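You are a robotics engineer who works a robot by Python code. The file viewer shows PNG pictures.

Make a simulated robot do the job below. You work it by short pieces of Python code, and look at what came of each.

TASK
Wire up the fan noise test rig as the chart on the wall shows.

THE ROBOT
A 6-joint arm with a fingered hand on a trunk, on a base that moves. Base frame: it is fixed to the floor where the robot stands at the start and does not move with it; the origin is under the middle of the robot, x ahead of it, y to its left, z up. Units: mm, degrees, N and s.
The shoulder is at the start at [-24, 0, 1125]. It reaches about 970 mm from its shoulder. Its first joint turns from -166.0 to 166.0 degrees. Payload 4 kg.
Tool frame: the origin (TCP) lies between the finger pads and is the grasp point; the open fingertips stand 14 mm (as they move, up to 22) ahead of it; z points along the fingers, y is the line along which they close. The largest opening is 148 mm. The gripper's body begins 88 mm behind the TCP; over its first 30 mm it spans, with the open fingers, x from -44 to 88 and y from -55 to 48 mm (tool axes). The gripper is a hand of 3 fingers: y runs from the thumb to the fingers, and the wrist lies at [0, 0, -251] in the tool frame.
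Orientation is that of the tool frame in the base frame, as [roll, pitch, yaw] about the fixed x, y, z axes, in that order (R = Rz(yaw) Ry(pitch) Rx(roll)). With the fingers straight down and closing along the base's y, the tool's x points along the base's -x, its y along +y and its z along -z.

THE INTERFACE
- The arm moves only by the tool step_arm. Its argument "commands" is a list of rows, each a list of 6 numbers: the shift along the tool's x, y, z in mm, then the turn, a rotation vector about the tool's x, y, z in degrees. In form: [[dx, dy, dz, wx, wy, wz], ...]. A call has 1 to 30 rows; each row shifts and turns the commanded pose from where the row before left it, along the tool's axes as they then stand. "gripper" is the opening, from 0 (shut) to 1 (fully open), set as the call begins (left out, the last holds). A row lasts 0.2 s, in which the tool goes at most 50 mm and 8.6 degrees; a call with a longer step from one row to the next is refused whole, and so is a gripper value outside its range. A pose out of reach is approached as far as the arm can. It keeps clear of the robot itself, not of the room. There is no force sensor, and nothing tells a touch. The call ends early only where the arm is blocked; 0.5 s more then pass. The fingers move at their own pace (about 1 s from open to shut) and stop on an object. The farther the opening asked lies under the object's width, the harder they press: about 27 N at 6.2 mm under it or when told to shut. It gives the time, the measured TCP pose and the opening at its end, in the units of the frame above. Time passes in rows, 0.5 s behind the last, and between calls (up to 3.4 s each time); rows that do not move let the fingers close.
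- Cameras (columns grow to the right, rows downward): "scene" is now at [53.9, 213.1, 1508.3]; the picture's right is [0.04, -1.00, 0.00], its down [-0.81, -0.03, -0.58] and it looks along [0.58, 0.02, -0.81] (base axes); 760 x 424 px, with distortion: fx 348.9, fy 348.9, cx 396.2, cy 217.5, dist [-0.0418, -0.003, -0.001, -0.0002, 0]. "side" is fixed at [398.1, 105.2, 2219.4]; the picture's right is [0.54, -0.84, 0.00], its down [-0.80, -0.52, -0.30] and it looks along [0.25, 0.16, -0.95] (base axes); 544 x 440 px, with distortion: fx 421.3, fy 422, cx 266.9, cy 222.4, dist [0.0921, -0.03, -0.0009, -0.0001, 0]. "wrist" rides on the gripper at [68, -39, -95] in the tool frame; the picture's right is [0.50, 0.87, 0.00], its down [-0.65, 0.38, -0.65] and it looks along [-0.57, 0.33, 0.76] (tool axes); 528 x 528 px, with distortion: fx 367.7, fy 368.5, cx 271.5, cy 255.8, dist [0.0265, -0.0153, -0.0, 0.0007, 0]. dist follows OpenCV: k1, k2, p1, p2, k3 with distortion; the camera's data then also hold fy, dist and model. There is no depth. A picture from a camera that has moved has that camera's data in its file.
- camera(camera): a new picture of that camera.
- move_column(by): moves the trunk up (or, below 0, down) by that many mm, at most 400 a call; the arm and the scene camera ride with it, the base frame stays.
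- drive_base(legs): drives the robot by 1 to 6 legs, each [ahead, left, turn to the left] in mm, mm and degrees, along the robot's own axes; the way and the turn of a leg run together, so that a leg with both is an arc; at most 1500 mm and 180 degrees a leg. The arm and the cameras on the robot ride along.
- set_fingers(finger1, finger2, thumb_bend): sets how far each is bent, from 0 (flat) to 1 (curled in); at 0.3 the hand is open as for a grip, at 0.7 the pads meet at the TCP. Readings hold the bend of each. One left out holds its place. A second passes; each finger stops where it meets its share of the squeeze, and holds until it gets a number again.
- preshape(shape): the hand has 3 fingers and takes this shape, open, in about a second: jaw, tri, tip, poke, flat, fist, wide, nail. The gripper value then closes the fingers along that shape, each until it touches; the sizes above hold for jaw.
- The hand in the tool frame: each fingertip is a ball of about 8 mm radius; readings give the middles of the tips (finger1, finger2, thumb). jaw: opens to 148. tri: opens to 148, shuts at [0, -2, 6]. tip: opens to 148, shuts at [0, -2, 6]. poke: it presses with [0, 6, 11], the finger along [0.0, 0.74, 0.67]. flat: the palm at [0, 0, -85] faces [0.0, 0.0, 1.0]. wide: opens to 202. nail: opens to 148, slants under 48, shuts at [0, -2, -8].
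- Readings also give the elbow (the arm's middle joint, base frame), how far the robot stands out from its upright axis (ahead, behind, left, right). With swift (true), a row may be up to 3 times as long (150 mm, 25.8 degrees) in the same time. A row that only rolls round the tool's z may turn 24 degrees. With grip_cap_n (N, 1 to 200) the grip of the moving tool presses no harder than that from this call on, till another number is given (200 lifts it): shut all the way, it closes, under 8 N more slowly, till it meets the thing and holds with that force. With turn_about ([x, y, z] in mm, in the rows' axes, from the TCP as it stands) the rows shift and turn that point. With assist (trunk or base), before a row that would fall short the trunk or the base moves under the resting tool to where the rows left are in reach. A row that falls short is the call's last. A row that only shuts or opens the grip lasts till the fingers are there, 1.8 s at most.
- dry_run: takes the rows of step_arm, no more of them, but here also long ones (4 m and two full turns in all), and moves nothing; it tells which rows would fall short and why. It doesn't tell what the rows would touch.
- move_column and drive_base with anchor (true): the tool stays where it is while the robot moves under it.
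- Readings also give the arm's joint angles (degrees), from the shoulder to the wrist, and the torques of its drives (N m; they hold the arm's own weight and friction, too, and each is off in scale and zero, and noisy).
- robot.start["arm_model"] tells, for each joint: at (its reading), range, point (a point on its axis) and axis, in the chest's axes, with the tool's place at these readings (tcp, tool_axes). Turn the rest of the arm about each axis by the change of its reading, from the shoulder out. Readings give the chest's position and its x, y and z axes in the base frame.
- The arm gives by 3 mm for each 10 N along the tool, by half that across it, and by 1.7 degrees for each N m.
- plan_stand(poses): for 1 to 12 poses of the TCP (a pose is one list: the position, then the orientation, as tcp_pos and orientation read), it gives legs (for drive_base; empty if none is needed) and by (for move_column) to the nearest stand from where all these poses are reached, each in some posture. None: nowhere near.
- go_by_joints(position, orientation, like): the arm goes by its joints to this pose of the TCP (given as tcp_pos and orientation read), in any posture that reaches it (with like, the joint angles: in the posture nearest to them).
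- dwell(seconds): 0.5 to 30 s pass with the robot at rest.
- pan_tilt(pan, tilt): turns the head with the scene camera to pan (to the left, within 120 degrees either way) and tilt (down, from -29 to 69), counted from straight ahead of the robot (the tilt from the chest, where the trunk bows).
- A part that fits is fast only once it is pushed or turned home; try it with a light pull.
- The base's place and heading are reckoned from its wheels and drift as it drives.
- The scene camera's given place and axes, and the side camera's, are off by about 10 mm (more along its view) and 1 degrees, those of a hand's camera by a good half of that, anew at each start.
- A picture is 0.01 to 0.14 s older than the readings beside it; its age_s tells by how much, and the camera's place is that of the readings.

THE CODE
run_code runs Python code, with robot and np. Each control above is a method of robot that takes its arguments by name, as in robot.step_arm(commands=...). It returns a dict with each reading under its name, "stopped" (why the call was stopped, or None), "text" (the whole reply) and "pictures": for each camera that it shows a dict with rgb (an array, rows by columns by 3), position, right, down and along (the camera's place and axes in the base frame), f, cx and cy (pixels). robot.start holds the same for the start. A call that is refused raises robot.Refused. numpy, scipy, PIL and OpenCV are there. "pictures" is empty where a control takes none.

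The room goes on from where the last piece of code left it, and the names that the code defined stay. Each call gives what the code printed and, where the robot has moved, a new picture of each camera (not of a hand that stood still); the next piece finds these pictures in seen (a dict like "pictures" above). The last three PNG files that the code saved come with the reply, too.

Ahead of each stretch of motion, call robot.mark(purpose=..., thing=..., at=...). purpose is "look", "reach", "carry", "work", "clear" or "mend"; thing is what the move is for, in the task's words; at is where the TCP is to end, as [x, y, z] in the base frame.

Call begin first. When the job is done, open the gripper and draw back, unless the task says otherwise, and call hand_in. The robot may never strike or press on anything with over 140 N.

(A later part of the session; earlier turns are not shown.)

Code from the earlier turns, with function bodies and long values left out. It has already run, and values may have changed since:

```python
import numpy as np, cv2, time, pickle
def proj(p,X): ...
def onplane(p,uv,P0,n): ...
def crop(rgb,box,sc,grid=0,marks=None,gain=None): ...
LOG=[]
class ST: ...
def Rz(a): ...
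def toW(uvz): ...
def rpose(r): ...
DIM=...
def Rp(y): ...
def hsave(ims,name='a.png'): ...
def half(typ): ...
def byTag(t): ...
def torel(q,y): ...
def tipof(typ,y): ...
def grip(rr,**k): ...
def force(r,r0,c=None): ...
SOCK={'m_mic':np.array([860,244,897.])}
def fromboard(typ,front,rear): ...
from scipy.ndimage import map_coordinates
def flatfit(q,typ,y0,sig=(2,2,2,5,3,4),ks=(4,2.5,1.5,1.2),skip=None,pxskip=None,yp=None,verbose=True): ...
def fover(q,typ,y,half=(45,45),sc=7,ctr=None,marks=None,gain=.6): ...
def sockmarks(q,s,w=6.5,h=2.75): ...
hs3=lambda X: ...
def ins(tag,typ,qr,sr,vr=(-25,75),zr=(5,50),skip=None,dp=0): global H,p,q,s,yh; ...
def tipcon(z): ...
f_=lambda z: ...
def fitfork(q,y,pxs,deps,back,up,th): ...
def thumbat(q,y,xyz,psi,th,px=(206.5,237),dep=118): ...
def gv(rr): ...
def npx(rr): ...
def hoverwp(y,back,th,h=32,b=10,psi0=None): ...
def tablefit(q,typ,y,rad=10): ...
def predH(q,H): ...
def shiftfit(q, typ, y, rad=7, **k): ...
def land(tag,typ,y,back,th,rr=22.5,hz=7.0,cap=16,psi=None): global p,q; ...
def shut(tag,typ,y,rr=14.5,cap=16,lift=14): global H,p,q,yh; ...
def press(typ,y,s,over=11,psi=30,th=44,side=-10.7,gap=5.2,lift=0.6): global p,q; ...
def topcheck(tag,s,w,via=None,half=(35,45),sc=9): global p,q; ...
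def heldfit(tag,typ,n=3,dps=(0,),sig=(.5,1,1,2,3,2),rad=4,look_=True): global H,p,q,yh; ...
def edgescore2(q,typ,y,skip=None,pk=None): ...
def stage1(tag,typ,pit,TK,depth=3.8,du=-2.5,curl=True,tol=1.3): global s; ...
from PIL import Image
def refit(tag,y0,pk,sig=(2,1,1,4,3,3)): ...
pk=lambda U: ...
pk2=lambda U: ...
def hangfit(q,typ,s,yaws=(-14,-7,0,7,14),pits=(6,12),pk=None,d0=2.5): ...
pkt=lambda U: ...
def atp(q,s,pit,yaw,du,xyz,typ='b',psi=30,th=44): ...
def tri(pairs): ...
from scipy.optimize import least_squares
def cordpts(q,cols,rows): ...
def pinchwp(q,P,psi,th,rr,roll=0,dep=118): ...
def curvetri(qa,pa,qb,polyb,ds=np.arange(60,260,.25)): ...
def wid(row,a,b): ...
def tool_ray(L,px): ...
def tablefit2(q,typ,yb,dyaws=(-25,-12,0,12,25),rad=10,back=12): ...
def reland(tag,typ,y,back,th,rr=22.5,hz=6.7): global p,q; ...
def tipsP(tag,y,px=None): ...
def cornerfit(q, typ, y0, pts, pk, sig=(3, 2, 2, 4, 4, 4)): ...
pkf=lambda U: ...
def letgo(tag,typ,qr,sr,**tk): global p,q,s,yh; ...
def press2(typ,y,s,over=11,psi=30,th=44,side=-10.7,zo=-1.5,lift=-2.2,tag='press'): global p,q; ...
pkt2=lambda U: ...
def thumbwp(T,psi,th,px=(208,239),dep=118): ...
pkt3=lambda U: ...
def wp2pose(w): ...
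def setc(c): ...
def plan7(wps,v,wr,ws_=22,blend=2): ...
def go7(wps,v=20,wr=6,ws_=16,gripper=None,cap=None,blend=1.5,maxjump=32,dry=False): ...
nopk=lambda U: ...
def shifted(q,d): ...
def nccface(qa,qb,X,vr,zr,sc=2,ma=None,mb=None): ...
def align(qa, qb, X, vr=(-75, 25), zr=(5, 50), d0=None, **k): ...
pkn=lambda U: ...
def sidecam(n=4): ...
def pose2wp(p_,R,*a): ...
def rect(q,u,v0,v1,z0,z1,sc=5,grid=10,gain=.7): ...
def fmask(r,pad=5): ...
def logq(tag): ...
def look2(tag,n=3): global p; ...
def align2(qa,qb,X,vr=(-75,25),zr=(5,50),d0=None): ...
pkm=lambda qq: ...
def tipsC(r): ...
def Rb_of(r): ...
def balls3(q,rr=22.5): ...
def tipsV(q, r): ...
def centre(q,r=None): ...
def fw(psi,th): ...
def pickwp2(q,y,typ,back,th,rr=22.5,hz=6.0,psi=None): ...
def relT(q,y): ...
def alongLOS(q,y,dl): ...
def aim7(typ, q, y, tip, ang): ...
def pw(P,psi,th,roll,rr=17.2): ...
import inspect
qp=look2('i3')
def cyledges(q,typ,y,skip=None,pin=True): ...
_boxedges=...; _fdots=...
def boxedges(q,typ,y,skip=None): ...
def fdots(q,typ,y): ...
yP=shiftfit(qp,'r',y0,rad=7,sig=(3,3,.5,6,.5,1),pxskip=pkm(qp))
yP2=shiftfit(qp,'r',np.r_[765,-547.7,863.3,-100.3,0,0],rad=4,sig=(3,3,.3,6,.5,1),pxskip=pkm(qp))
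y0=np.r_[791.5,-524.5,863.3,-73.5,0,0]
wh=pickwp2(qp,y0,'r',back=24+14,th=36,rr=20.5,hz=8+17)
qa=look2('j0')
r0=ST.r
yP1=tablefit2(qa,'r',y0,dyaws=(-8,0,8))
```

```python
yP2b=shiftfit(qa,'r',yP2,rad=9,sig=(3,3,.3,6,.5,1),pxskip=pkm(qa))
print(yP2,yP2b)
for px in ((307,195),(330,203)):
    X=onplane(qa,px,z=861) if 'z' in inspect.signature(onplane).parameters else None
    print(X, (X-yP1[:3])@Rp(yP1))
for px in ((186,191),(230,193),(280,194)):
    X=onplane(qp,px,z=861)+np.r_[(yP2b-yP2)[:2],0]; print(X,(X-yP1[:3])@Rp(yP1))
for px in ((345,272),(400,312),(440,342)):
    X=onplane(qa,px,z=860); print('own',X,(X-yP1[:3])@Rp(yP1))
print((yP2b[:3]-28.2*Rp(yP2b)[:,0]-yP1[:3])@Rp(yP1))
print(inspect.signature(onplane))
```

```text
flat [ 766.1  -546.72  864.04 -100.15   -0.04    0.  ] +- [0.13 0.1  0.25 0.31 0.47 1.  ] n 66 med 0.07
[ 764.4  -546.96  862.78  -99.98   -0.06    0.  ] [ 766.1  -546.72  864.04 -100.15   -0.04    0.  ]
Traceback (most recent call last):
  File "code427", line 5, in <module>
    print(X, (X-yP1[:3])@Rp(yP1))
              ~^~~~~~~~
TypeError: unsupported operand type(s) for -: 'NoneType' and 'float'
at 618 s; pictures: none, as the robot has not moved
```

```python
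def hit(q,px,z=None,u=None):
    K=np.array([[q.get('f',367.7),0,q['cx']],[0,q.get('fy',q.get('f')),q['cy']],[0,0,1.]]); n=cv2.undistortPoints(np.array([[px]],float),K,np.array(q['dist'],float))[0,0]
    d=q['along']+n[0]*q['right']+n[1]*q['down']; k=2 if z is not None else 0; t=((z if z is not None else u)-q['position'][k])/d[k]; return q['position']+t*d
X=hit(qa,(307,195),z=862); print(proj(qa,X[None]))
yP1=shiftfit(qa,'r',np.r_[yP1[:2],864.2,yP1[3:]],rad=3,sig=(3,3,.2,6,.5,1),pxskip=pkm(qa))
for px in ((307,195),(330,203)):
    X=hit(qa,px,z=863); print(X, (X-yP1[:3])@Rp(yP1))
for px in ((186,191),(230,193),(280,194)):
    X=hit(qp,px,z=861)+np.r_[(yP2b-yP2)[:2],0]; print(X,(X-yP1[:3])@Rp(yP1))
for px in ((345,272),(400,312),(440,342)):
    X=hit(qa,px,z=860); print('own',X,(X-yP1[:3])@Rp(yP1))
print((yP2b[:3]-28.2*Rp(yP2b)[:,0]-yP1[:3])@Rp(yP1)); relT(qa,yP1)
```

```text
[[307. 195.]]
flat [ 789.98 -524.09  864.01  -71.5    -0.06   -0.  ] +- [0.15 0.11 0.2  0.43 0.5  1.  ] n 46 med 0.13
[ 772.5  -511.68  863.  ] [-17.31 -12.63  -1.03]
[ 766.27 -504.15  863.  ] [-26.43 -16.16  -1.04]
[ 772.74 -510.76  861.  ] [-18.1  -12.12  -3.03]
[ 749.81 -480.06  861.  ] [-54.49 -24.13  -3.07]
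[ 726.86 -450.58  861.  ] [-89.73 -36.53  -3.11]
own [ 778.16 -478.04  860.  ] [-47.41   3.4   -4.07]
own [ 767.57 -454.81  860.  ] [-72.8    0.73  -4.09]
own [ 760.68 -438.91  860.  ] [-90.06  -0.76  -4.11]
[-10.86 -16.3    0.04]
tips in plug frame [[-34.3, -13.1, 18.1], [-33.0, 22.6, 17.3], [-9.0, 4.5, 35.6]]
at 618 s; pictures: none, as the robot has not moved
```

```python
seenv=set()
for L in LOG[-140:]:
    T=np.array(L['r'].get('fingertips',np.zeros((3,3)))); rad=np.hypot(T[:,0],T[:,1])
    key=tuple(np.round(rad).astype(int))
    if key in seenv: continue
    seenv.add(key); print(L['tag'],np.round(rad,1),T[:,2],L['r'].get('opening'),np.round(L['r']['bend'],2))
```

```text
b32 [24.1 21.1 15.2] [  5.9 -45.2   4.4] None [0.62 1.   0.67]
b33 [22.9 21.1 15.2] [  6.6 -45.2   4.4] None [0.62 1.   0.67]
b35 [17.8 21.1 15.2] [  5.5 -45.2   4.4] None [0.64 1.   0.36]
b36 [17.4 21.1 15.2] [  5.7 -45.2   4.4] None [0.65 1.   0.36]
b39 [19.3 21.1 15.2] [  5.9 -45.2   4.4] None [0.64 1.   0.67]
b40 [15.3 21.1 16.5] [  8.8 -45.2   4. ] None [0.65 1.   0.35]
b41 [15.3 21.1 18. ] [  8.  -45.2   5.7] None [0.66 1.   0.35]
b42 [ 9.5 21.1 15.6] [  5.7 -45.2   4.9] None [0.7  1.   0.36]
c1 [27.3 21.1 14.9] [  4.3 -45.2   5. ] None [0.6  1.   0.36]
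c2 [21.1 21.1 14.9] [  5.8 -45.2   5. ] None [0.63 1.   0.36]
c3 [17.4 21.1 16.4] [  6.7 -45.2   4.5] None [0.64 1.   0.35]
c4 [22.3 13.6 21.7] [ -7.7 -36.   -8.1] None [0.67 0.93 0.55]
c5 [22.3 20.5 21.7] [ -7.7 -45.5  -8.1] None [0.67 1.   0.55]
c7 [18.4 20.5 14.4] [ -4.  -45.5  -3.5] None [0.69 1.   0.63]
c8 [19.8 20.5 14.6] [  0.9 -45.5  -0.5] None [0.66 1.   0.64]
c9 [18.5 20.5 14.6] [  1.6 -45.5  -0.5] None [0.67 1.   0.64]
c10 [15.3 20.5 13.8] [ -0.5 -45.5   0.3] None [0.69 1.   0.64]
c11 [23.4 20.5 21.6] [  6.5 -45.5  -4.6] None [0.61 1.   0.57]
c13 [22.2 20.5 12.1] [  7.5 -45.5  -3.9] None [0.62 1.   0.63]
c14 [23.4 21.7 23.6] [-7.7 -8.1 -8.2] None [0.67 0.67 0.55]
c15 [22.3 21.7 22. ] [-9.8 -8.1 -8.4] None [0.67 0.67 0.55]
c16 [17.1 16.3 16.8] [-8.3 -7.7 -9.8] None [0.71 0.71 0.58]
c17 [16.4 10.8 16.8] [ -7.4 -11.2  -9.8] None [0.71 0.74 0.58]
c18 [16.2 12.6 17.1] [-8.  -9.7 -7.1] None [0.71 0.73 0.58]
c19 [16.2  5.3 17.1] [ -8.  -16.   -7.1] None [0.71 0.78 0.58]
c20 [16.5  3.7 17.8] [ -7.2 -16.8  -7.6] None [0.71 0.79 0.58]
c21 [16.5  4.6 17.8] [ -7.2 -25.3  -7.6] None [0.71 0.86 0.58]
c23 [16.5 14.3 17.8] [ -7.2 -38.2  -7.6] None [0.71 0.94 0.58]
c24 [16.2 18.3 17.5] [ -8.6 -45.3  -9.3] None [0.71 0.99 0.57]
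c25 [14.4 14.4 17.5] [ -9.  -40.8  -9.3] None [0.71 0.96 0.57]
c26 [16.  14.4 19.3] [ -9.2 -40.8  -9.4] None [0.71 0.96 0.57]
c28 [15.1 14.4 17.7] [ -8.6 -40.8  -8.5] None [0.72 0.96 0.57]
c30 [21.9 13.1 22.9] [ -8.9 -14.5  -8.4] None [0.68 0.74 0.54]
c32 [17.  13.7 16.7] [-7.9 -9.9 -9. ] None [0.71 0.72 0.58]
c34 [16.3 20.6 15.6] [ -7.3 -44.9  -8. ] None [0.71 1.   0.59]
c38 [34.5 20.6 39.2] [  1.9 -44.9  -0.5] None [0.56 1.   0.41]
c39 [41.1 20.6 37.4] [  6.3 -44.9  -1. ] None [0.52 1.   0.41]
c40 [17.1 20.6 11.5] [  5.5 -44.9  -2.1] None [0.65 1.   0.65]
c41 [15.7 20.6  8.2] [  6.6 -44.9  -3.7] None [0.66 1.   0.66]
c45 [32.1 20.6 27.7] [  6.2 -44.9  -1.9] None [0.57 1.   0.56]
c46 [32.1 20.6 26.4] [  6.2 -44.9  -2.2] None [0.57 1.   0.56]
c47 [15.3  4.6  7.1] [ -7.1 -10.3  -4.3] None [0.71 0.77 0.65]
c48 [8.1 6.5 4.1] [-7.9 -9.  -7.3] None [0.75 0.76 0.82]
c49_0 [8.9 6.5 4.1] [-8.9 -9.  -7.3] None [0.75 0.76 0.82]
c50 [21.3 22.6 22. ] [-8.1 -7.8 -8.1] None [0.67 0.67 0.55]
c53 [21.3 22.6 20.7] [-8.1 -7.8 -9.7] None [0.67 0.67 0.56]
d1 [21.3 20.9 20.6] [-8.1 -8.4 -8.4] None [0.68 0.68 0.56]
d3 [16.7 10.6 16.9] [ -9.5 -11.3  -9.5] None [0.71 0.74 0.58]
d4 [18.3 10.6 16.9] [ -7.9 -11.3  -9.5] None [0.7  0.74 0.58]
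d5 [17.3 21.8 15.5] [ -8.2 -46.   -8.7] None [0.7  1.   0.58]
d7 [18.1 21.8 17.4] [ -7.9 -46.   -8.7] None [0.71 1.   0.58]
d8 [35.6 21.8 38.5] [  1.7 -46.   -0.1] None [0.56 1.   0.41]
press [21.8 21.9 20.2] [ -7.5  -8.3 -11.3] None [0.67 0.67 0.56]
d10 [21.8 21.9 23.2] [-7.5 -8.3 -7.8] None [0.67 0.67 0.56]
e3 [16.9 11.7 17.1] [-7.7 -9.5 -8.5] None [0.71 0.74 0.59]
e4 [16.9 10.1 17.1] [-7.7 -9.2 -8.5] None [0.71 0.74 0.59]
e5c [16.1 20.8 17.2] [ -8.5 -45.3  -8.2] None [0.71 1.   0.58]
e6 [42.7 20.5 33.8] [  0.6 -43.6  -5. ] None [0.52 0.98 0.48]
e7 [21.8 23.2 24. ] [-7.7 -8.1 -8. ] None [0.67 0.67 0.55]
e9 [21.8 23.2 21.8] [-7.7 -8.1 -7.8] None [0.67 0.67 0.56]
e11 [9.8 8.3 9.4] [-8.  -7.9 -7.4] None [0.73 0.74 0.63]
e12 [9.3 8.3 9.4] [-7.3 -7.9 -7.4] None [0.73 0.74 0.63]
f2 [21.7 21.8 21.1] [-8.  -7.6 -8.1] None [0.68 0.67 0.55]
f4 [14.7  8.5 16.7] [ -7.8 -10.2  -6.2] None [0.72 0.74 0.6 ]
f5 [23.1 21.8 22.5] [-8.2 -7.9 -7.8] None [0.67 0.67 0.55]
f7 [15.3 10.6 15.1] [-6.4 -8.7 -7.1] None [0.71 0.73 0.6 ]
f8 [15.2 10.6 15.8] [-6.8 -8.7 -6.5] None [0.71 0.73 0.6 ]
f10 [15.7 20.4 14.7] [ -6.6 -46.2  -7.3] None [0.71 1.   0.6 ]
f11 [41.5 20.4 45.5] [  1.2 -46.2  -3.6] None [0.53 1.   0.4 ]
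f12 [21.9 23.2 23.2] [-8.1 -8.4 -8.5] None [0.67 0.67 0.55]
g1 [21.9 23.9 22.1] [-8.1 -7.9 -8. ] None [0.67 0.66 0.56]
g2 [22.9 23.8 23.9] [-8.3 -7.7 -7.7] None [0.66 0.66 0.54]
g3 [18.4 17.2 18.7] [-8.  -8.  -7.8] None [0.7  0.7  0.57]
g4 [19.4 19.9 21. ] [-8.7 -8.1 -8.1] None [0.7  0.69 0.56]
g5 [15.8 15.3 13.8] [-7.9 -6.7 -7.8] None [0.71 0.71 0.6 ]
g6 [24.1 24.4 24.1] [-8.2 -7.5 -8.1] None [0.66 0.66 0.55]
g9 [18.4 10.1 16.8] [-8.1 -8.2 -8.6] None [0.7  0.74 0.58]
g10 [ 8.6  7.1 15.8] [-11.6 -10.1  -6.7] None [0.75 0.75 0.6 ]
g11 [ 8.5  7.2 15.8] [-11.2 -10.2  -6.7] None [0.75 0.76 0.6 ]
g12 [ 7.5  5.9 14.9] [-12.  -10.9  -7.7] None [0.76 0.76 0.6 ]
g13 [ 8.7  5.9 12.6] [-12.  -10.9 -10.1] None [0.76 0.76 0.6 ]
g14 [25.4 24.  23.4] [-8.1 -7.5 -7.8] None [0.65 0.66 0.55]
h2 [22.1 21.3 22.9] [-7.7 -9.6 -8.4] None [0.68 0.68 0.56]
h3 [17.5 16.2 14.7] [-6.8 -7.  -8.4] None [0.7 0.7 0.6]
h5 [17.  16.2 14.7] [-7.2 -6.5 -8.4] None [0.71 0.71 0.6 ]
h6 [16.3 16.5 14.7] [-6.1 -6.8 -8.4] None [0.71 0.71 0.6 ]
h7 [15.7 16.8 14.7] [-7.9 -8.  -8.4] None [0.72 0.71 0.6 ]
i1 [17.  16.1 13.8] [-7.9 -8.3 -7.6] None [0.71 0.71 0.6 ]
i2 [19.4 17.7 22.9] [-10.9 -11.1  -8.7] None [0.71 0.71 0.54]
i3 [20.8 20.  20.5] [-8.3 -7.7 -8. ] None [0.69 0.69 0.56]
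at 618 s; pictures: none, as the robot has not moved
```

```python
def pairwp(q,y,x,lat,z,th,rr,psi=None,roll=0):
    psi=y[3] if psi is None else psi
    P=y[:3]+Rz(y[3])@[x,lat,0]+[0,0,z]
    return np.r_[P+rr/2*fw(psi,th)-(centre(q)-ST.w[:3]),psi,th,roll]
w1=pairwp(qa,yP1,-50,3.6,11,33,18.3); w2=pairwp(qa,yP1,-50,3.6,3.0,33,18.3); w3=pairwp(qa,yP1,-36,1.5,2.8,33,18.3); w4=pairwp(qa,yP1,-26.5,.8,2.6,34,18.3)
print(w1,w2,w4)
robot.mark(purpose='reach',thing='red cable plug',at=list(toW(w4[:3])))
r=go7([w1,w2,w3,w4],v=[9,6,6,5],gripper=gv(18.3),blend=.8)
print(force(r,r0))
qb=look2('j1')
yb=tablefit2(qb,'r',yP1,dyaws=(-8,0,8),rad=5) if 0 else shiftfit(qb,'r',yP1,rad=6,sig=(3,3,1.5,6,1,1),pxskip=pkm(qb))
hsave([Image.fromarray(qb['rgb']).resize((1056,1056),Image.BICUBIC),fover(qb,'r',yb,half=(55,55),sc=7)],'a.png')
relT(qb,yb)
```

```text
[ 777.95 -478.13  887.17  -71.5    33.      0.  ] [ 777.95 -478.13  879.17  -71.5    33.      0.  ] [ 782.72 -501.22  878.9   -71.5    34.      0.  ]
t 620.7 9 rows; at [ 782.72 -501.22  878.9   -71.5    34.      0.  ] -120.0 err [-0.84 -0.23  1.06 -0.28 -0.4  -0.  ] q [3.7, 27.8, 0.0, 76.8, -37.5, 54.6, -93.1]
(array([ 0.34, -0.36,  0.31]), array([-0.03, -0.17,  0.07, -0.01, -0.01,  0.01]))
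flat [ 787.4  -524.47  864.61  -73.5     0.15   -0.  ] +- [0.45 0.1  0.66 0.67 0.96 1.  ] n 43 med 0.27
tips in plug frame [[-26.6, -13.6, 2.7], [-27.7, 17.7, 2.2], [-5.6, 2.8, 16.5]]
at 621 s; pictures: scene, wrist, side, a.png
```

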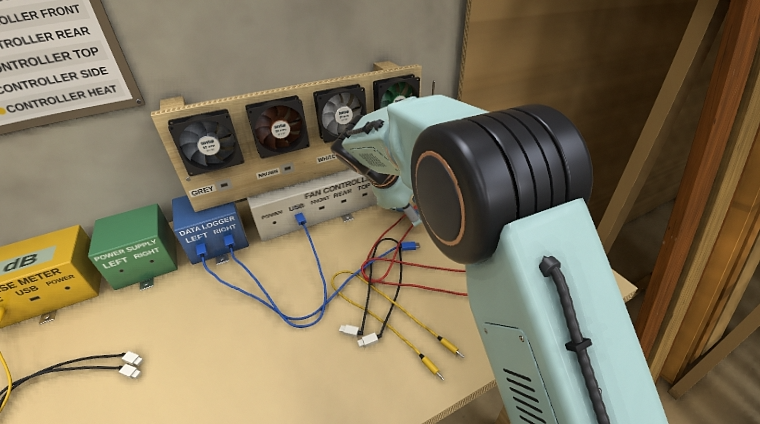

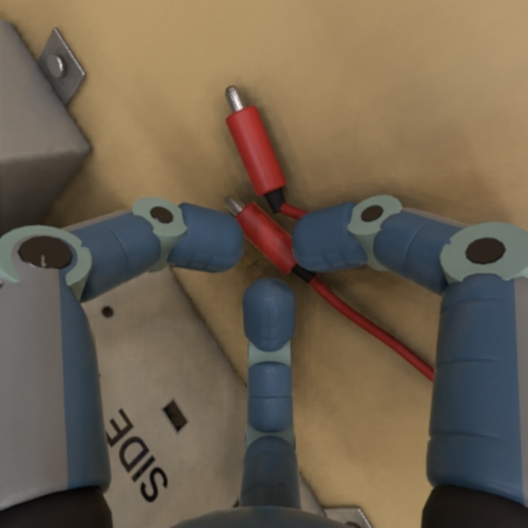

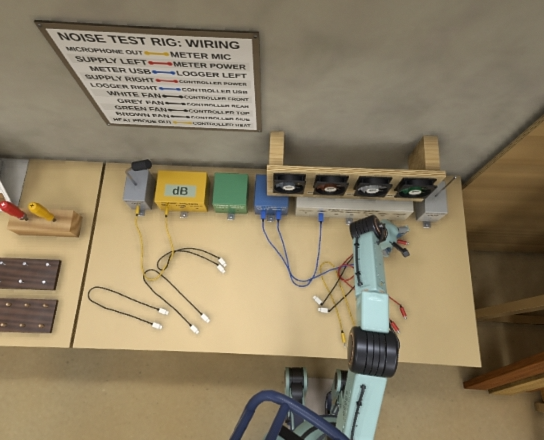

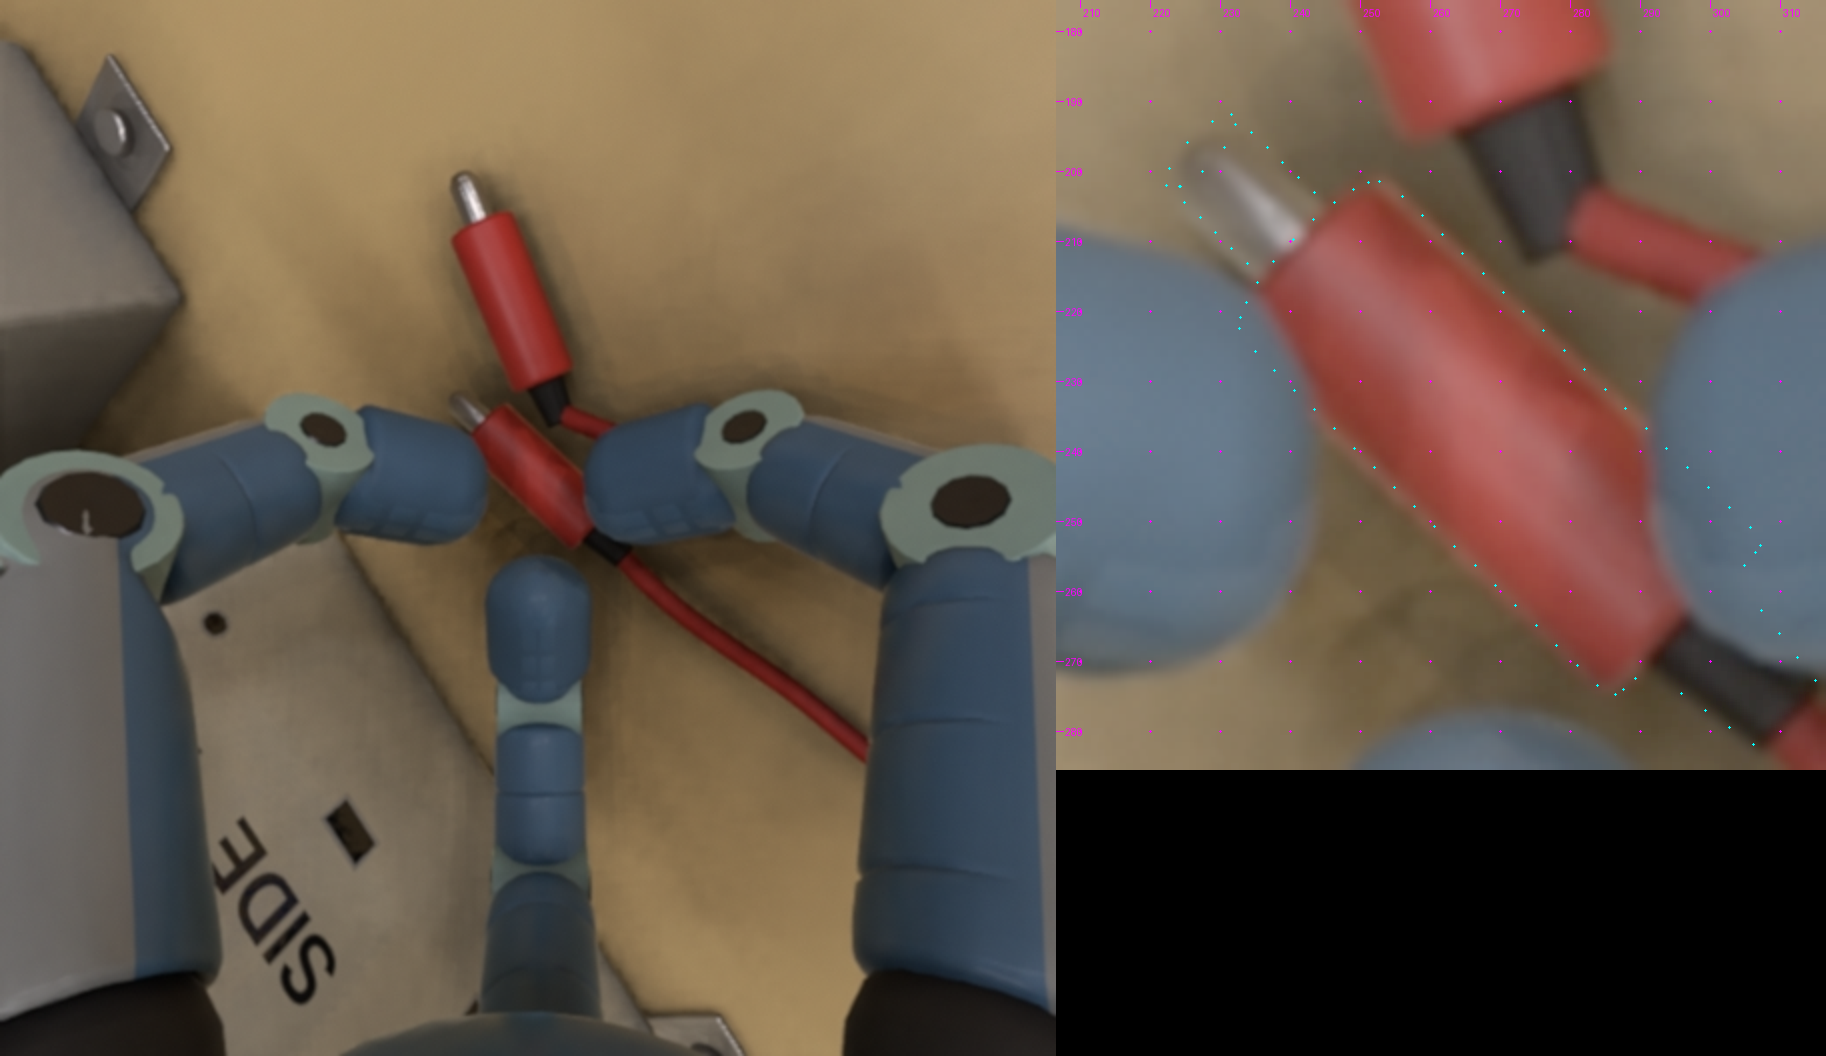

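```python
def redq(q):
    a=q['rgb'].astype(np.float32); red=np.clip((a[...,0]-1.25*a[...,1])/(a[...,0]+a[...,1]+10),0,.2)/.2
    lin=(a[...,0]-1.22*a[...,1])
    o=dict(q); o['rgb']=np.stack([np.clip(lin,0,45)*4+10,a.mean(2)*.5+10,a[...,2]*.3+10],-1); return o
def fitdims(q,typ,y,keys,pk):
    D=DIM[typ]; D0=dict(D); best=[]
    import itertools
    for vals in itertools.product(*[v for _,v in keys]):
        for (k,_),v in zip(keys,vals): D[k]=v
        yy=flatfit(q,typ,y,sig=(3,3,.05,6,.5,1),ks=(2,1.5,1.2),pxskip=pk,verbose=False,yp=y); best.append((edgescore2(q,typ,yy,None,pk),vals,yy))
    D.update(D0); best.sort(key=lambda b:-b[0]); return best
DIM['r']['usepin']=False
for nm,qq,yy in (('qp P2',qp,yP2),('qa P2',qa,yP2b),('qa P1',qa,yP1),('qb P1',qb,yb)):
    y_=yy.copy(); y_[2]=863.3
    y_=shiftfit(redq(qq),'r',y_,rad=4,sig=(3,3,.05,6,.5,1),pxskip=pkm(qq),verbose=False)
    b=fitdims(redq(qq),'r',y_,[('R',np.arange(5.1,6.2,.15)),('L',np.arange(26.5,30,.5))],pkm(qq)); print(nm,[(round(x[0],1),np.round(x[1],2).tolist()) for x in b[:3]],b[0][2])
yb2=shiftfit(redq(qb),'r',np.r_[yP2b[:2],863.3,yP2b[3:]],rad=12,sig=(3,3,.05,6,.5,1),pxskip=pkm(qb))
b=fitdims(redq(qb),'r',yb2,[('R',np.arange(5.1,6.2,.15)),('L',np.arange(26.5,30,.5))],pkm(qb)); print('qb P2',[(round(x[0],1),np.round(x[1],2).tolist()) for x in b[:3]],b[0][2])
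Image.fromarray(np.clip(redq(qb)['rgb'],0,255).astype(np.uint8)).resize((1056,1056)).save('a.png')
```

```text
qp P2 [(np.float32(58.0), [6.15, 28.0]), (np.float32(57.9), [6.15, 27.5]), (np.float32(57.9), [6.15, 28.5])] [ 764.04 -546.67  863.31 -100.1    -0.12    0.  ]
qa P2 [(np.float32(55.2), [6.15, 28.0]), (np.float32(55.0), [6.15, 28.5]), (np.float32(54.9), [6.0, 28.5])] [ 766.28 -546.67  863.52  -98.69   -3.18   -0.  ]
qa P1 [(np.float32(56.6), [6.0, 27.0]), (np.float32(56.6), [6.0, 28.5]), (np.float32(56.5), [6.0, 26.5])] [ 790.08 -524.39  863.72  -72.91   -0.29   -0.  ]
qb P1 [(np.float32(50.0), [6.0, 28.0]), (np.float32(49.8), [6.0, 27.5]), (np.float32(49.8), [5.85, 28.0])] [ 788.22 -524.5   863.78  -73.02    0.14   -0.  ]
flat [ 766.57 -552.11  863.71 -100.83   -1.59    0.  ] +- [0.1  0.07 0.06 0.61 0.92 1.  ] n 60 med 0.44
qb P2 [(np.float32(53.9), [6.0, 28.0]), (np.float32(53.5), [6.0, 28.5]), (np.float32(53.5), [5.85, 28.0])] [ 766.63 -552.    863.71 -100.7    -1.7     0.  ]
at 621 s; pictures: a.png
```

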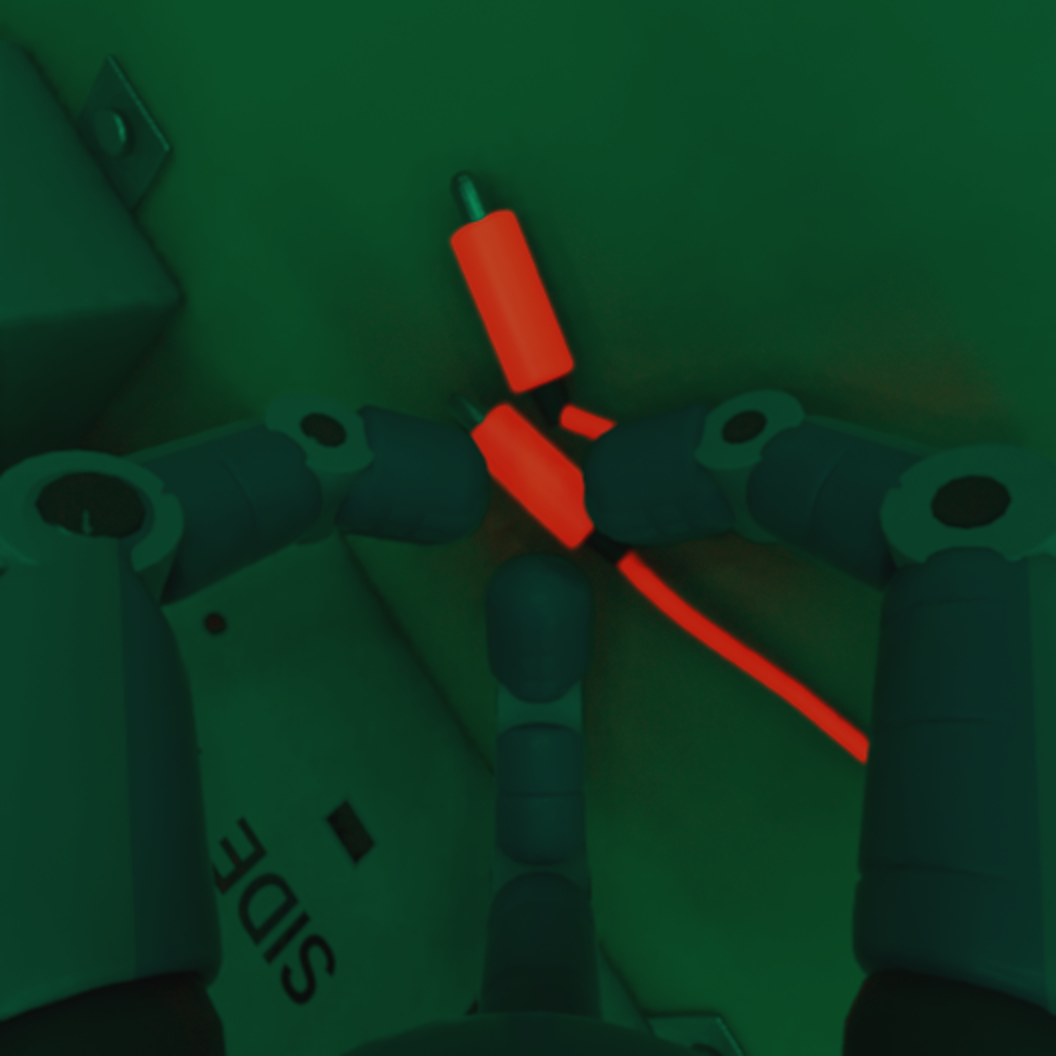

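```python
def redq(q):
    a=q['rgb'].astype(np.float32); lin=(a[...,0]-1.22*a[...,1])
    o=dict(q); o['rgb']=np.stack([np.clip(lin,-5,85)*2+20,a.mean(2)*.5+10,a[...,2]*.3+10],-1); return o
DIM['r'].update(L=27.8,R=5.7,r=2.3)
yb=shiftfit(redq(qb),'r',np.r_[788.2,-524.5,863.5,-73,0,0],rad=2,sig=(3,3,.05,6,.5,1),pxskip=pkm(qb)); relT(qb,yb)
w5=pairwp(qb,yb,-24.8,0,1.3,37,18.3); print(w5-ST.w)
robot.mark(purpose='reach',thing='red cable plug',at=list(toW(w5[:3])))
r=go7([w5],v=4); print(force(r,r0)[0])
r=grip(12.8,grip_cap_n=16); print(force(r,r0)[0])
robot.mark(purpose='carry',thing='red plug to CONTROLLER POWER',at=list(toW(SOCK['c_pow']+[-30,0,10])))
r=go7([ST.w+[0,0,18,0,0,0]],v=7)
qc=look2('j2')
yh=shiftfit(redq(qc),'r',predH(qc,torel(qb,yb)),rad=8,sig=(3,3,3,8,10,1),pxskip=pkm(qc)); relT(qc,yh)
hsave([Image.fromarray(qc['rgb']).resize((1056,1056),Image.BICUBIC),fover(qc,'r',yh,half=(55,55),sc=7)],'a.png')
```

```text
flat [ 788.25 -524.46  863.5   -73.33   -0.04   -0.  ] +- [0.11 0.08 0.05 0.45 0.47 1.  ] n 37 med 0.04
tips in plug frame [[-26.9, -14.3, 3.7], [-27.9, 17.0, 3.2], [-5.9, 2.0, 17.6]]
[-0.7  -3.22 -1.42 -1.83  3.    0.  ]
t 621.5 2 rows; at [ 782.02 -504.45  877.49  -73.33   37.      0.  ] -120.0 err [-1.22  0.62 -0.48  0.35 -0.2   0.1 ] q [2.9, 28.0, 0.0, 78.0, -42.2, 54.8, -87.9]
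[-0.11 -0.92 -0.81]
t 622.4 [ -9.39   7.73  -8.3   12.54  -3.89  -9.    -2.93  -4.08 -13.5 ]
[-0.1  -0.18  0.63]
t 624.0 4 rows; at [ 782.02 -504.45  895.49  -73.33   37.      0.  ] -120.0 err [-0.07  0.99 -0.48  0.35 -0.2  -0.  ] q [2.9, 26.9, 0.0, 76.9, -41.3, 56.4, -89.7]
flat [ 788.94 -526.47  884.17  -71.13    0.88    0.04] +- [1.14 0.38 1.66 2.67 3.95 1.  ] n 18 med 0.01
tips in plug frame [[-23.6, -9.9, 3.4], [-23.8, 14.0, 1.8], [-8.6, -0.1, 14.6]]
at 624 s; pictures: scene, wrist, side, a.png
```

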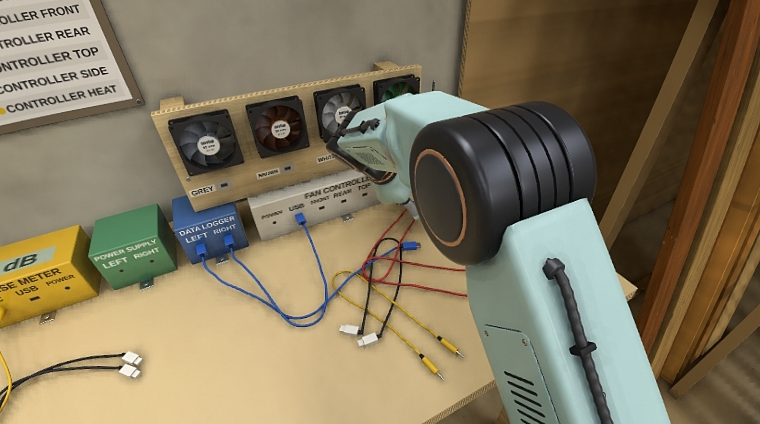

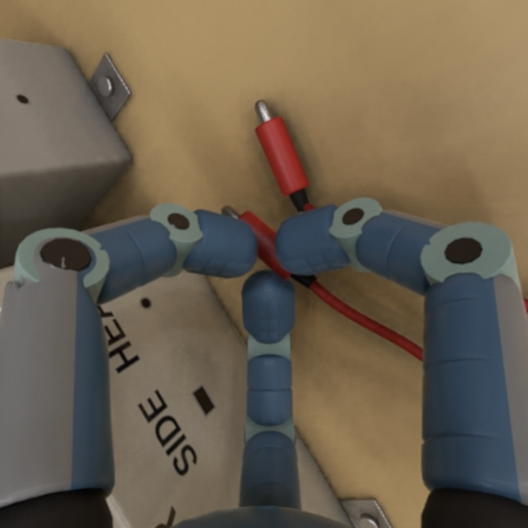

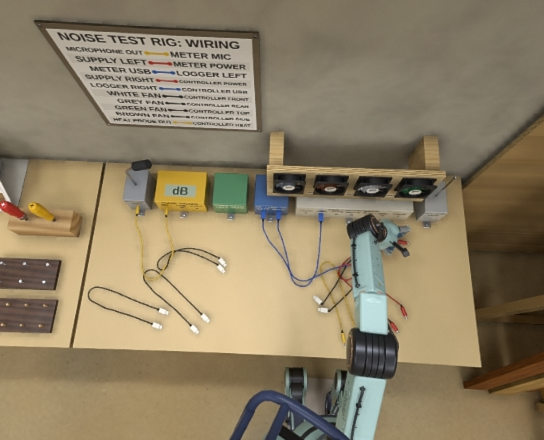

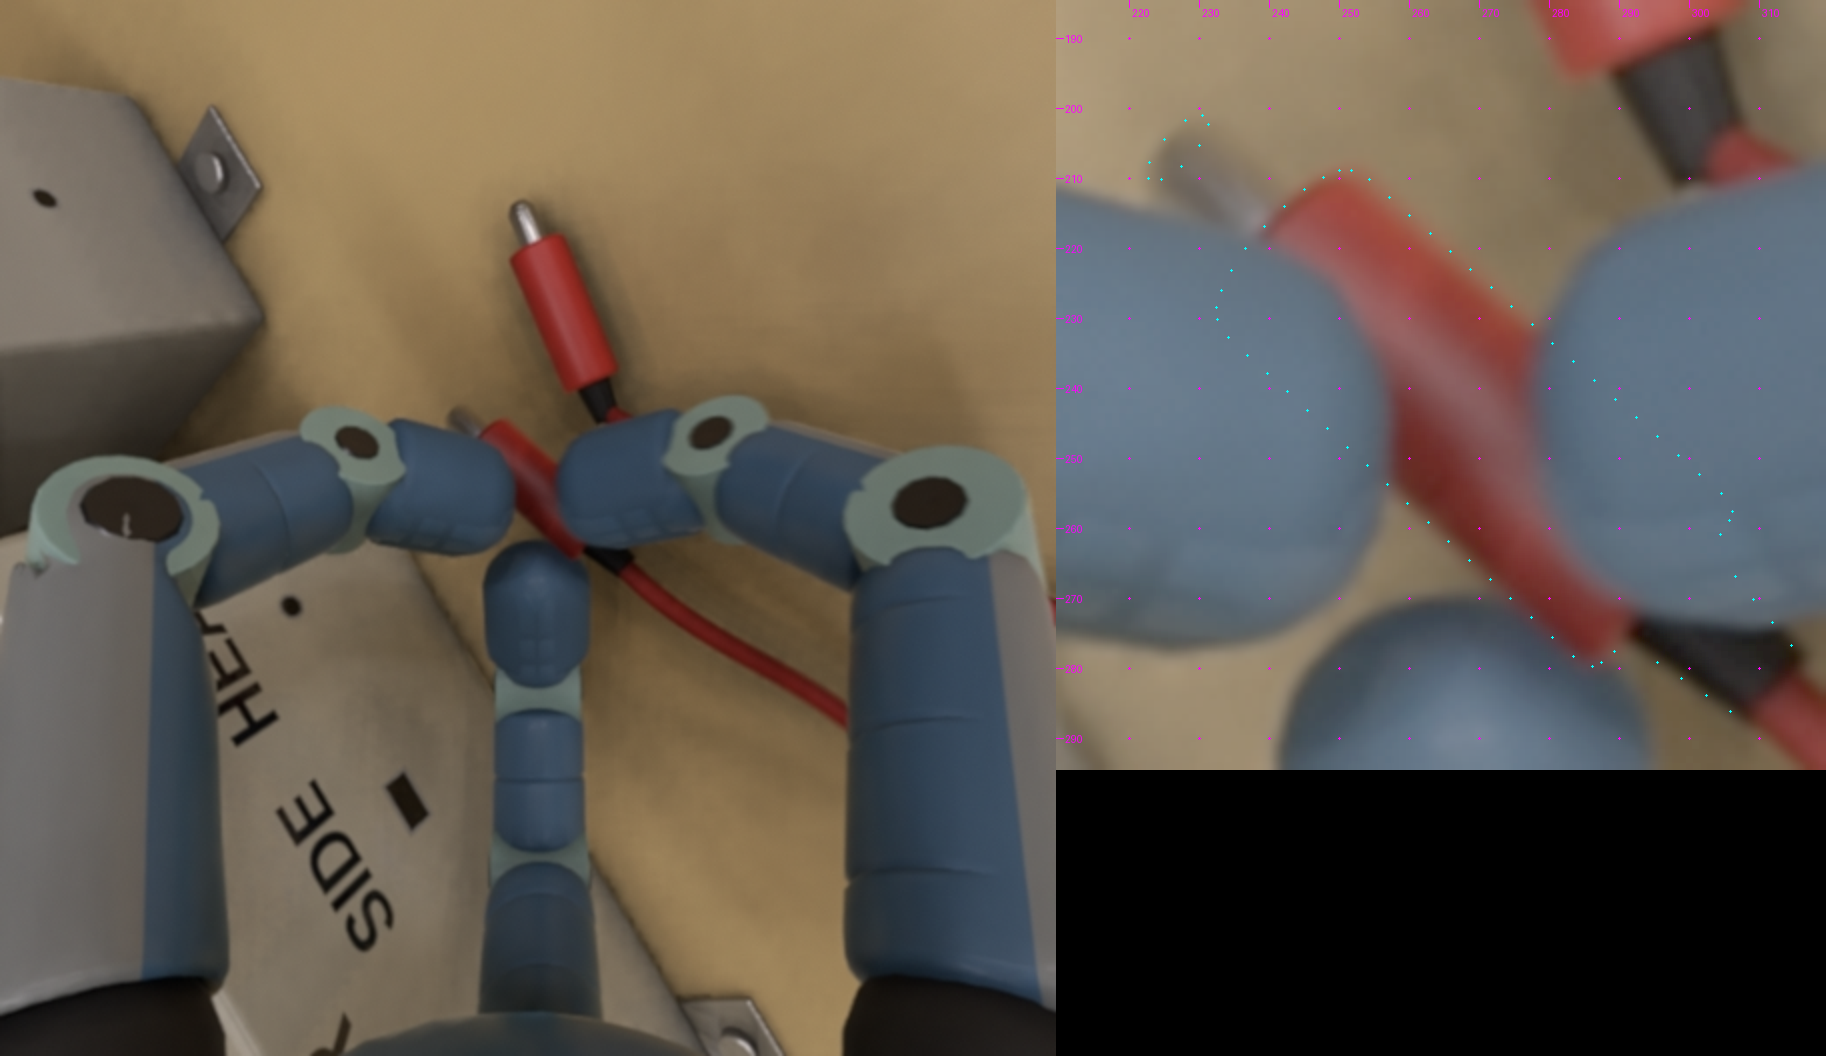

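```python
def cmask(q,pad=2):
    a=cv2.GaussianBlur(q['rgb'].astype(np.float32),(0,0),.7); m=((a[...,2]>a[...,0]*1.08)&(q['mask']>0)).astype(np.uint8)
    m=cv2.dilate(m,cv2.getStructuringElement(cv2.MORPH_ELLIPSE,(2*pad+1,2*pad+1))); return lambda U: m[np.clip(np.round(U[:,1]).astype(int),0,527),np.clip(np.round(U[:,0]).astype(int),0,527)]>0
def pairidx(): return (0,1) if ST.spin<0 else (1,2) if False else (0,1)
def flatfit(q,typ,y0,sig=(2,2,2,5,3,4),ks=(4,2.5,1.5,1.2),skip=None,pxskip=None,yp=None,verbose=True,extra=None):
    f=cv2.GaussianBlur(q['rgb'].astype(np.float32)**.8,(0,0),.6); y=np.array(y0,float); yp=np.array(y0 if yp is None else yp,float)
    for k in ks:
        E=boxedges(q,typ,y,skip); X=np.array([e[0] for e in E]); T=np.array([e[1] for e in E]); K=np.array([e[2] for e in E]); R=Rp(y)
        U=proj(q,X@R.T+y[:3]); t=proj(q,(X+T*.5)@R.T+y[:3])-U; t/=np.linalg.norm(t,axis=1)[:,None]; n=np.c_[-t[:,1],t[:,0]]
        ss=np.arange(-k-1,k+1.01,.25); G=U[:,None]+ss[None,:,None]*n[:,None]
        V=np.stack([map_coordinates(f[...,c_],[G[...,1],G[...,0]],order=1) for c_ in range(3)],-1)
        g=np.linalg.norm(V[:,8:]-V[:,:-8],axis=2); Lm=V.sum(2); rg=2*Lm[:,4:-4]-Lm[:,8:]-Lm[:,:-8]; S=np.where(K[:,None]==1,rg,g); s2=ss[4:-4]
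        i=(S*np.exp(-.5*(s2/(k*1.2))**2)).argmax(1); ok=(i>0)&(i<len(s2)-1)&(S[np.arange(len(i)),i]>2)
        if pxskip is not None: ok&=~pxskip(U)
        d=s2[i]; Ut=(U+d[:,None]*n)[ok]; wt=np.where(K==1,.6,1)[ok]
        fr=lambda z: np.r_[wt*((proj(q,X[ok]@Rp(z).T+z[:3])-Ut)*n[ok]).sum(1)/.6,(z-yp)/np.array(sig),extra(z) if extra else []]
        s=least_squares(fr,y,loss='soft_l1'); y=s.x
    if verbose: print('flat',y,'+-',np.sqrt(np.diag(np.linalg.inv(s.jac.T@s.jac))),'n',ok.sum(),'med %.2f'%np.median(np.abs(s.fun[:ok.sum()])*.6))
    return y
def pinchprior(q,r=None,sl=.6,sx=1.5):
    Tw=tipsV(q,ST.r if r is None else r)[[0,1] if ST.spin<0 else PB]
    def ex(z):
        T=(Tw-z[:3])@Rp(z); return [(np.linalg.norm(T[0,1:])-np.linalg.norm(T[1,1:]))/2/sl,(T[0,0]-T[1,0])/sx]
    return ex
PB=[1,2]
print(np.array(ST.r['fingertips']))
DIM['r'].update(L=28.3,R=5.8,usepin=True)
yh=flatfit(redq(qc),'r',alongLOS(qc,yh,2),sig=(4,4,4,8,10,1),ks=(2.5,1.5,1.2),pxskip=cmask(qc)); relT(qc,yh)
yh=flatfit(redq(qc),'r',yh,sig=(4,4,4,8,10,1),ks=(2,1.5,1.2),pxskip=cmask(qc),extra=pinchprior(qc)); relT(qc,yh)
hsave([fover(qc,'r',yh,half=(55,55),sc=7)],'a.png')
```

```text
[[ 11.    5.3  -7.8]
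 [-12.9   7.   -7.1]
 [  0.8 -13.2  -8.3]]
flat [ 790.66 -526.63  881.88  -69.12   -1.86    0.04] +- [0.7  0.22 1.07 2.37 3.53 1.  ] n 28 med 0.03
tips in plug frame [[-24.9, -10.6, 4.5], [-24.2, 13.3, 2.9], [-10.2, -1.4, 16.4]]
flat [ 790.89 -526.78  881.7   -70.45    0.04    0.04] +- [0.7  0.15 1.05 1.69 2.6  1.  ] n 29 med 0.06
tips in plug frame [[-24.7, -11.3, 5.5], [-24.6, 12.6, 3.9], [-9.8, -1.8, 16.9]]
at 624 s; pictures: a.png
```

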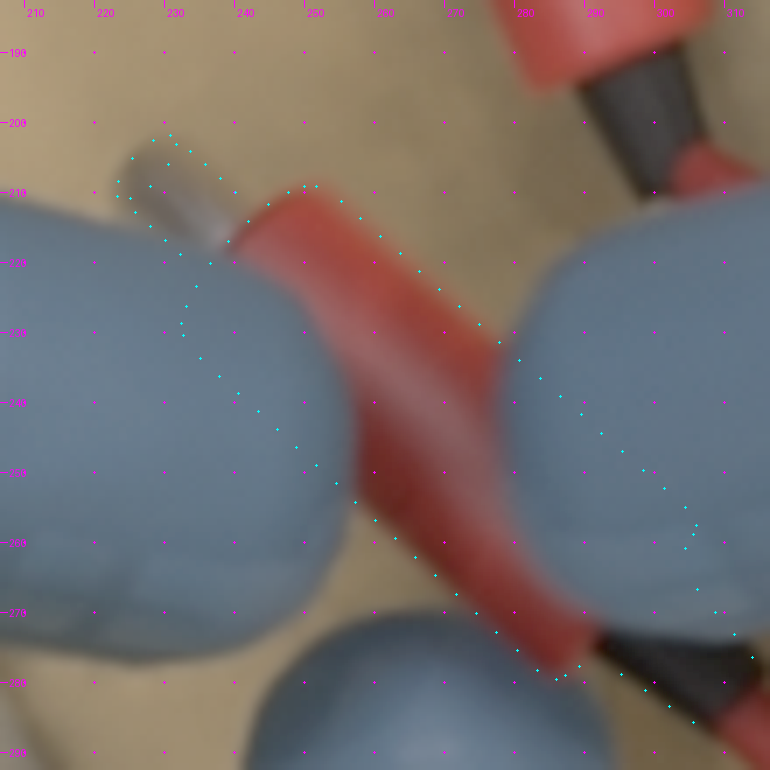

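```python
sP=SOCK['c_pow'].copy()
wa=aim7('r',qc,yh,sP+[-12,0,0],(-.6,9,0)); print(wa)
path=[ST.w+[-12,18,16,3,0,0],[752,-380,925,-50,40,0],[735,-235,920,-12,44,wa[5]],wa+[-40,2,3,0,0,0],wa]
go7(path+[wa+[10,0,5,0,20,0]],v=[14,30,30,20,12,5],dry=True)
```

```text
[ 811.7  -215.38  905.74   -3.46   45.82    0.17]
dry 22 0.0 27.1 [[2, 26, 78, -42, 56, -90], [0, 21, 84, -44, 54, -90], [-6, 16, 93, -49, 49, -89], [-11, 12, 100, -54, 43, -89], [-15, 9, 105, -60, 37, -90], [-18, 7, 110, -66, 30, -91], [-19, 7, 111, -71, 23, -93], [-18, 11, 107, -74, 17, -95], [-17, 14, 103, -69, 17, -102], [-17, 16, 103, -94, 16, -77], [-17, 17, 109, -137, 27, -34]] [ -17.   18.    0.  110. -142.   31.  -29.]
at 624 s; pictures: none, as the robot has not moved
```

```python
H=torel(qc,yh)
robot.mark(purpose='carry',thing='red plug to CONTROLLER POWER',at=list(toW(wa[:3])))
r=go7(path,v=[14,28,28,18,10],wr=6)
qd1=look2('j3'); r0=ST.r
yh=flatfit(redq(qd1),'r',predH(qd1,H),sig=(3,3,3,8,10,1),ks=(4,2.5,1.5,1.2),pxskip=cmask(qd1),extra=pinchprior(qd1)); relT(qd1,yh); print(tipof('r',yh)-sP)
hsave([Image.fromarray(qd1['rgb']).resize((1056,1056),Image.BICUBIC),fover(qd1,'r',yh,half=(60,60),sc=7,ctr=(250,225),marks=sockmarks(qd1,sP,3,3))],'a.png')
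rect(qd1,sP[0],-300,-170,855,950,sc=8).save('b.png')
```

```text
t 628.9 20 rows; at [ 811.7  -215.38  905.74   -3.46   45.82    0.17] -120.0 err [-0.46 -0.28 -1.94 -0.12 -0.22  0.03] q [-16.2, 16.0, 0.0, 99.8, -64.6, 16.7, -106.0]
flat [ 836.95 -216.17  896.93   -0.08    6.54   -0.25] +- [0.81 1.4  1.9  3.18 4.53 1.  ] n 5 med 0.05
tips in plug frame [[-25.3, -10.9, 1.3], [-24.1, 10.7, 1.8], [-10.0, -1.2, 13.6]]
[-9.61  2.52  1.37]
at 629 s; pictures: scene, wrist, side, a.png, b.png
```

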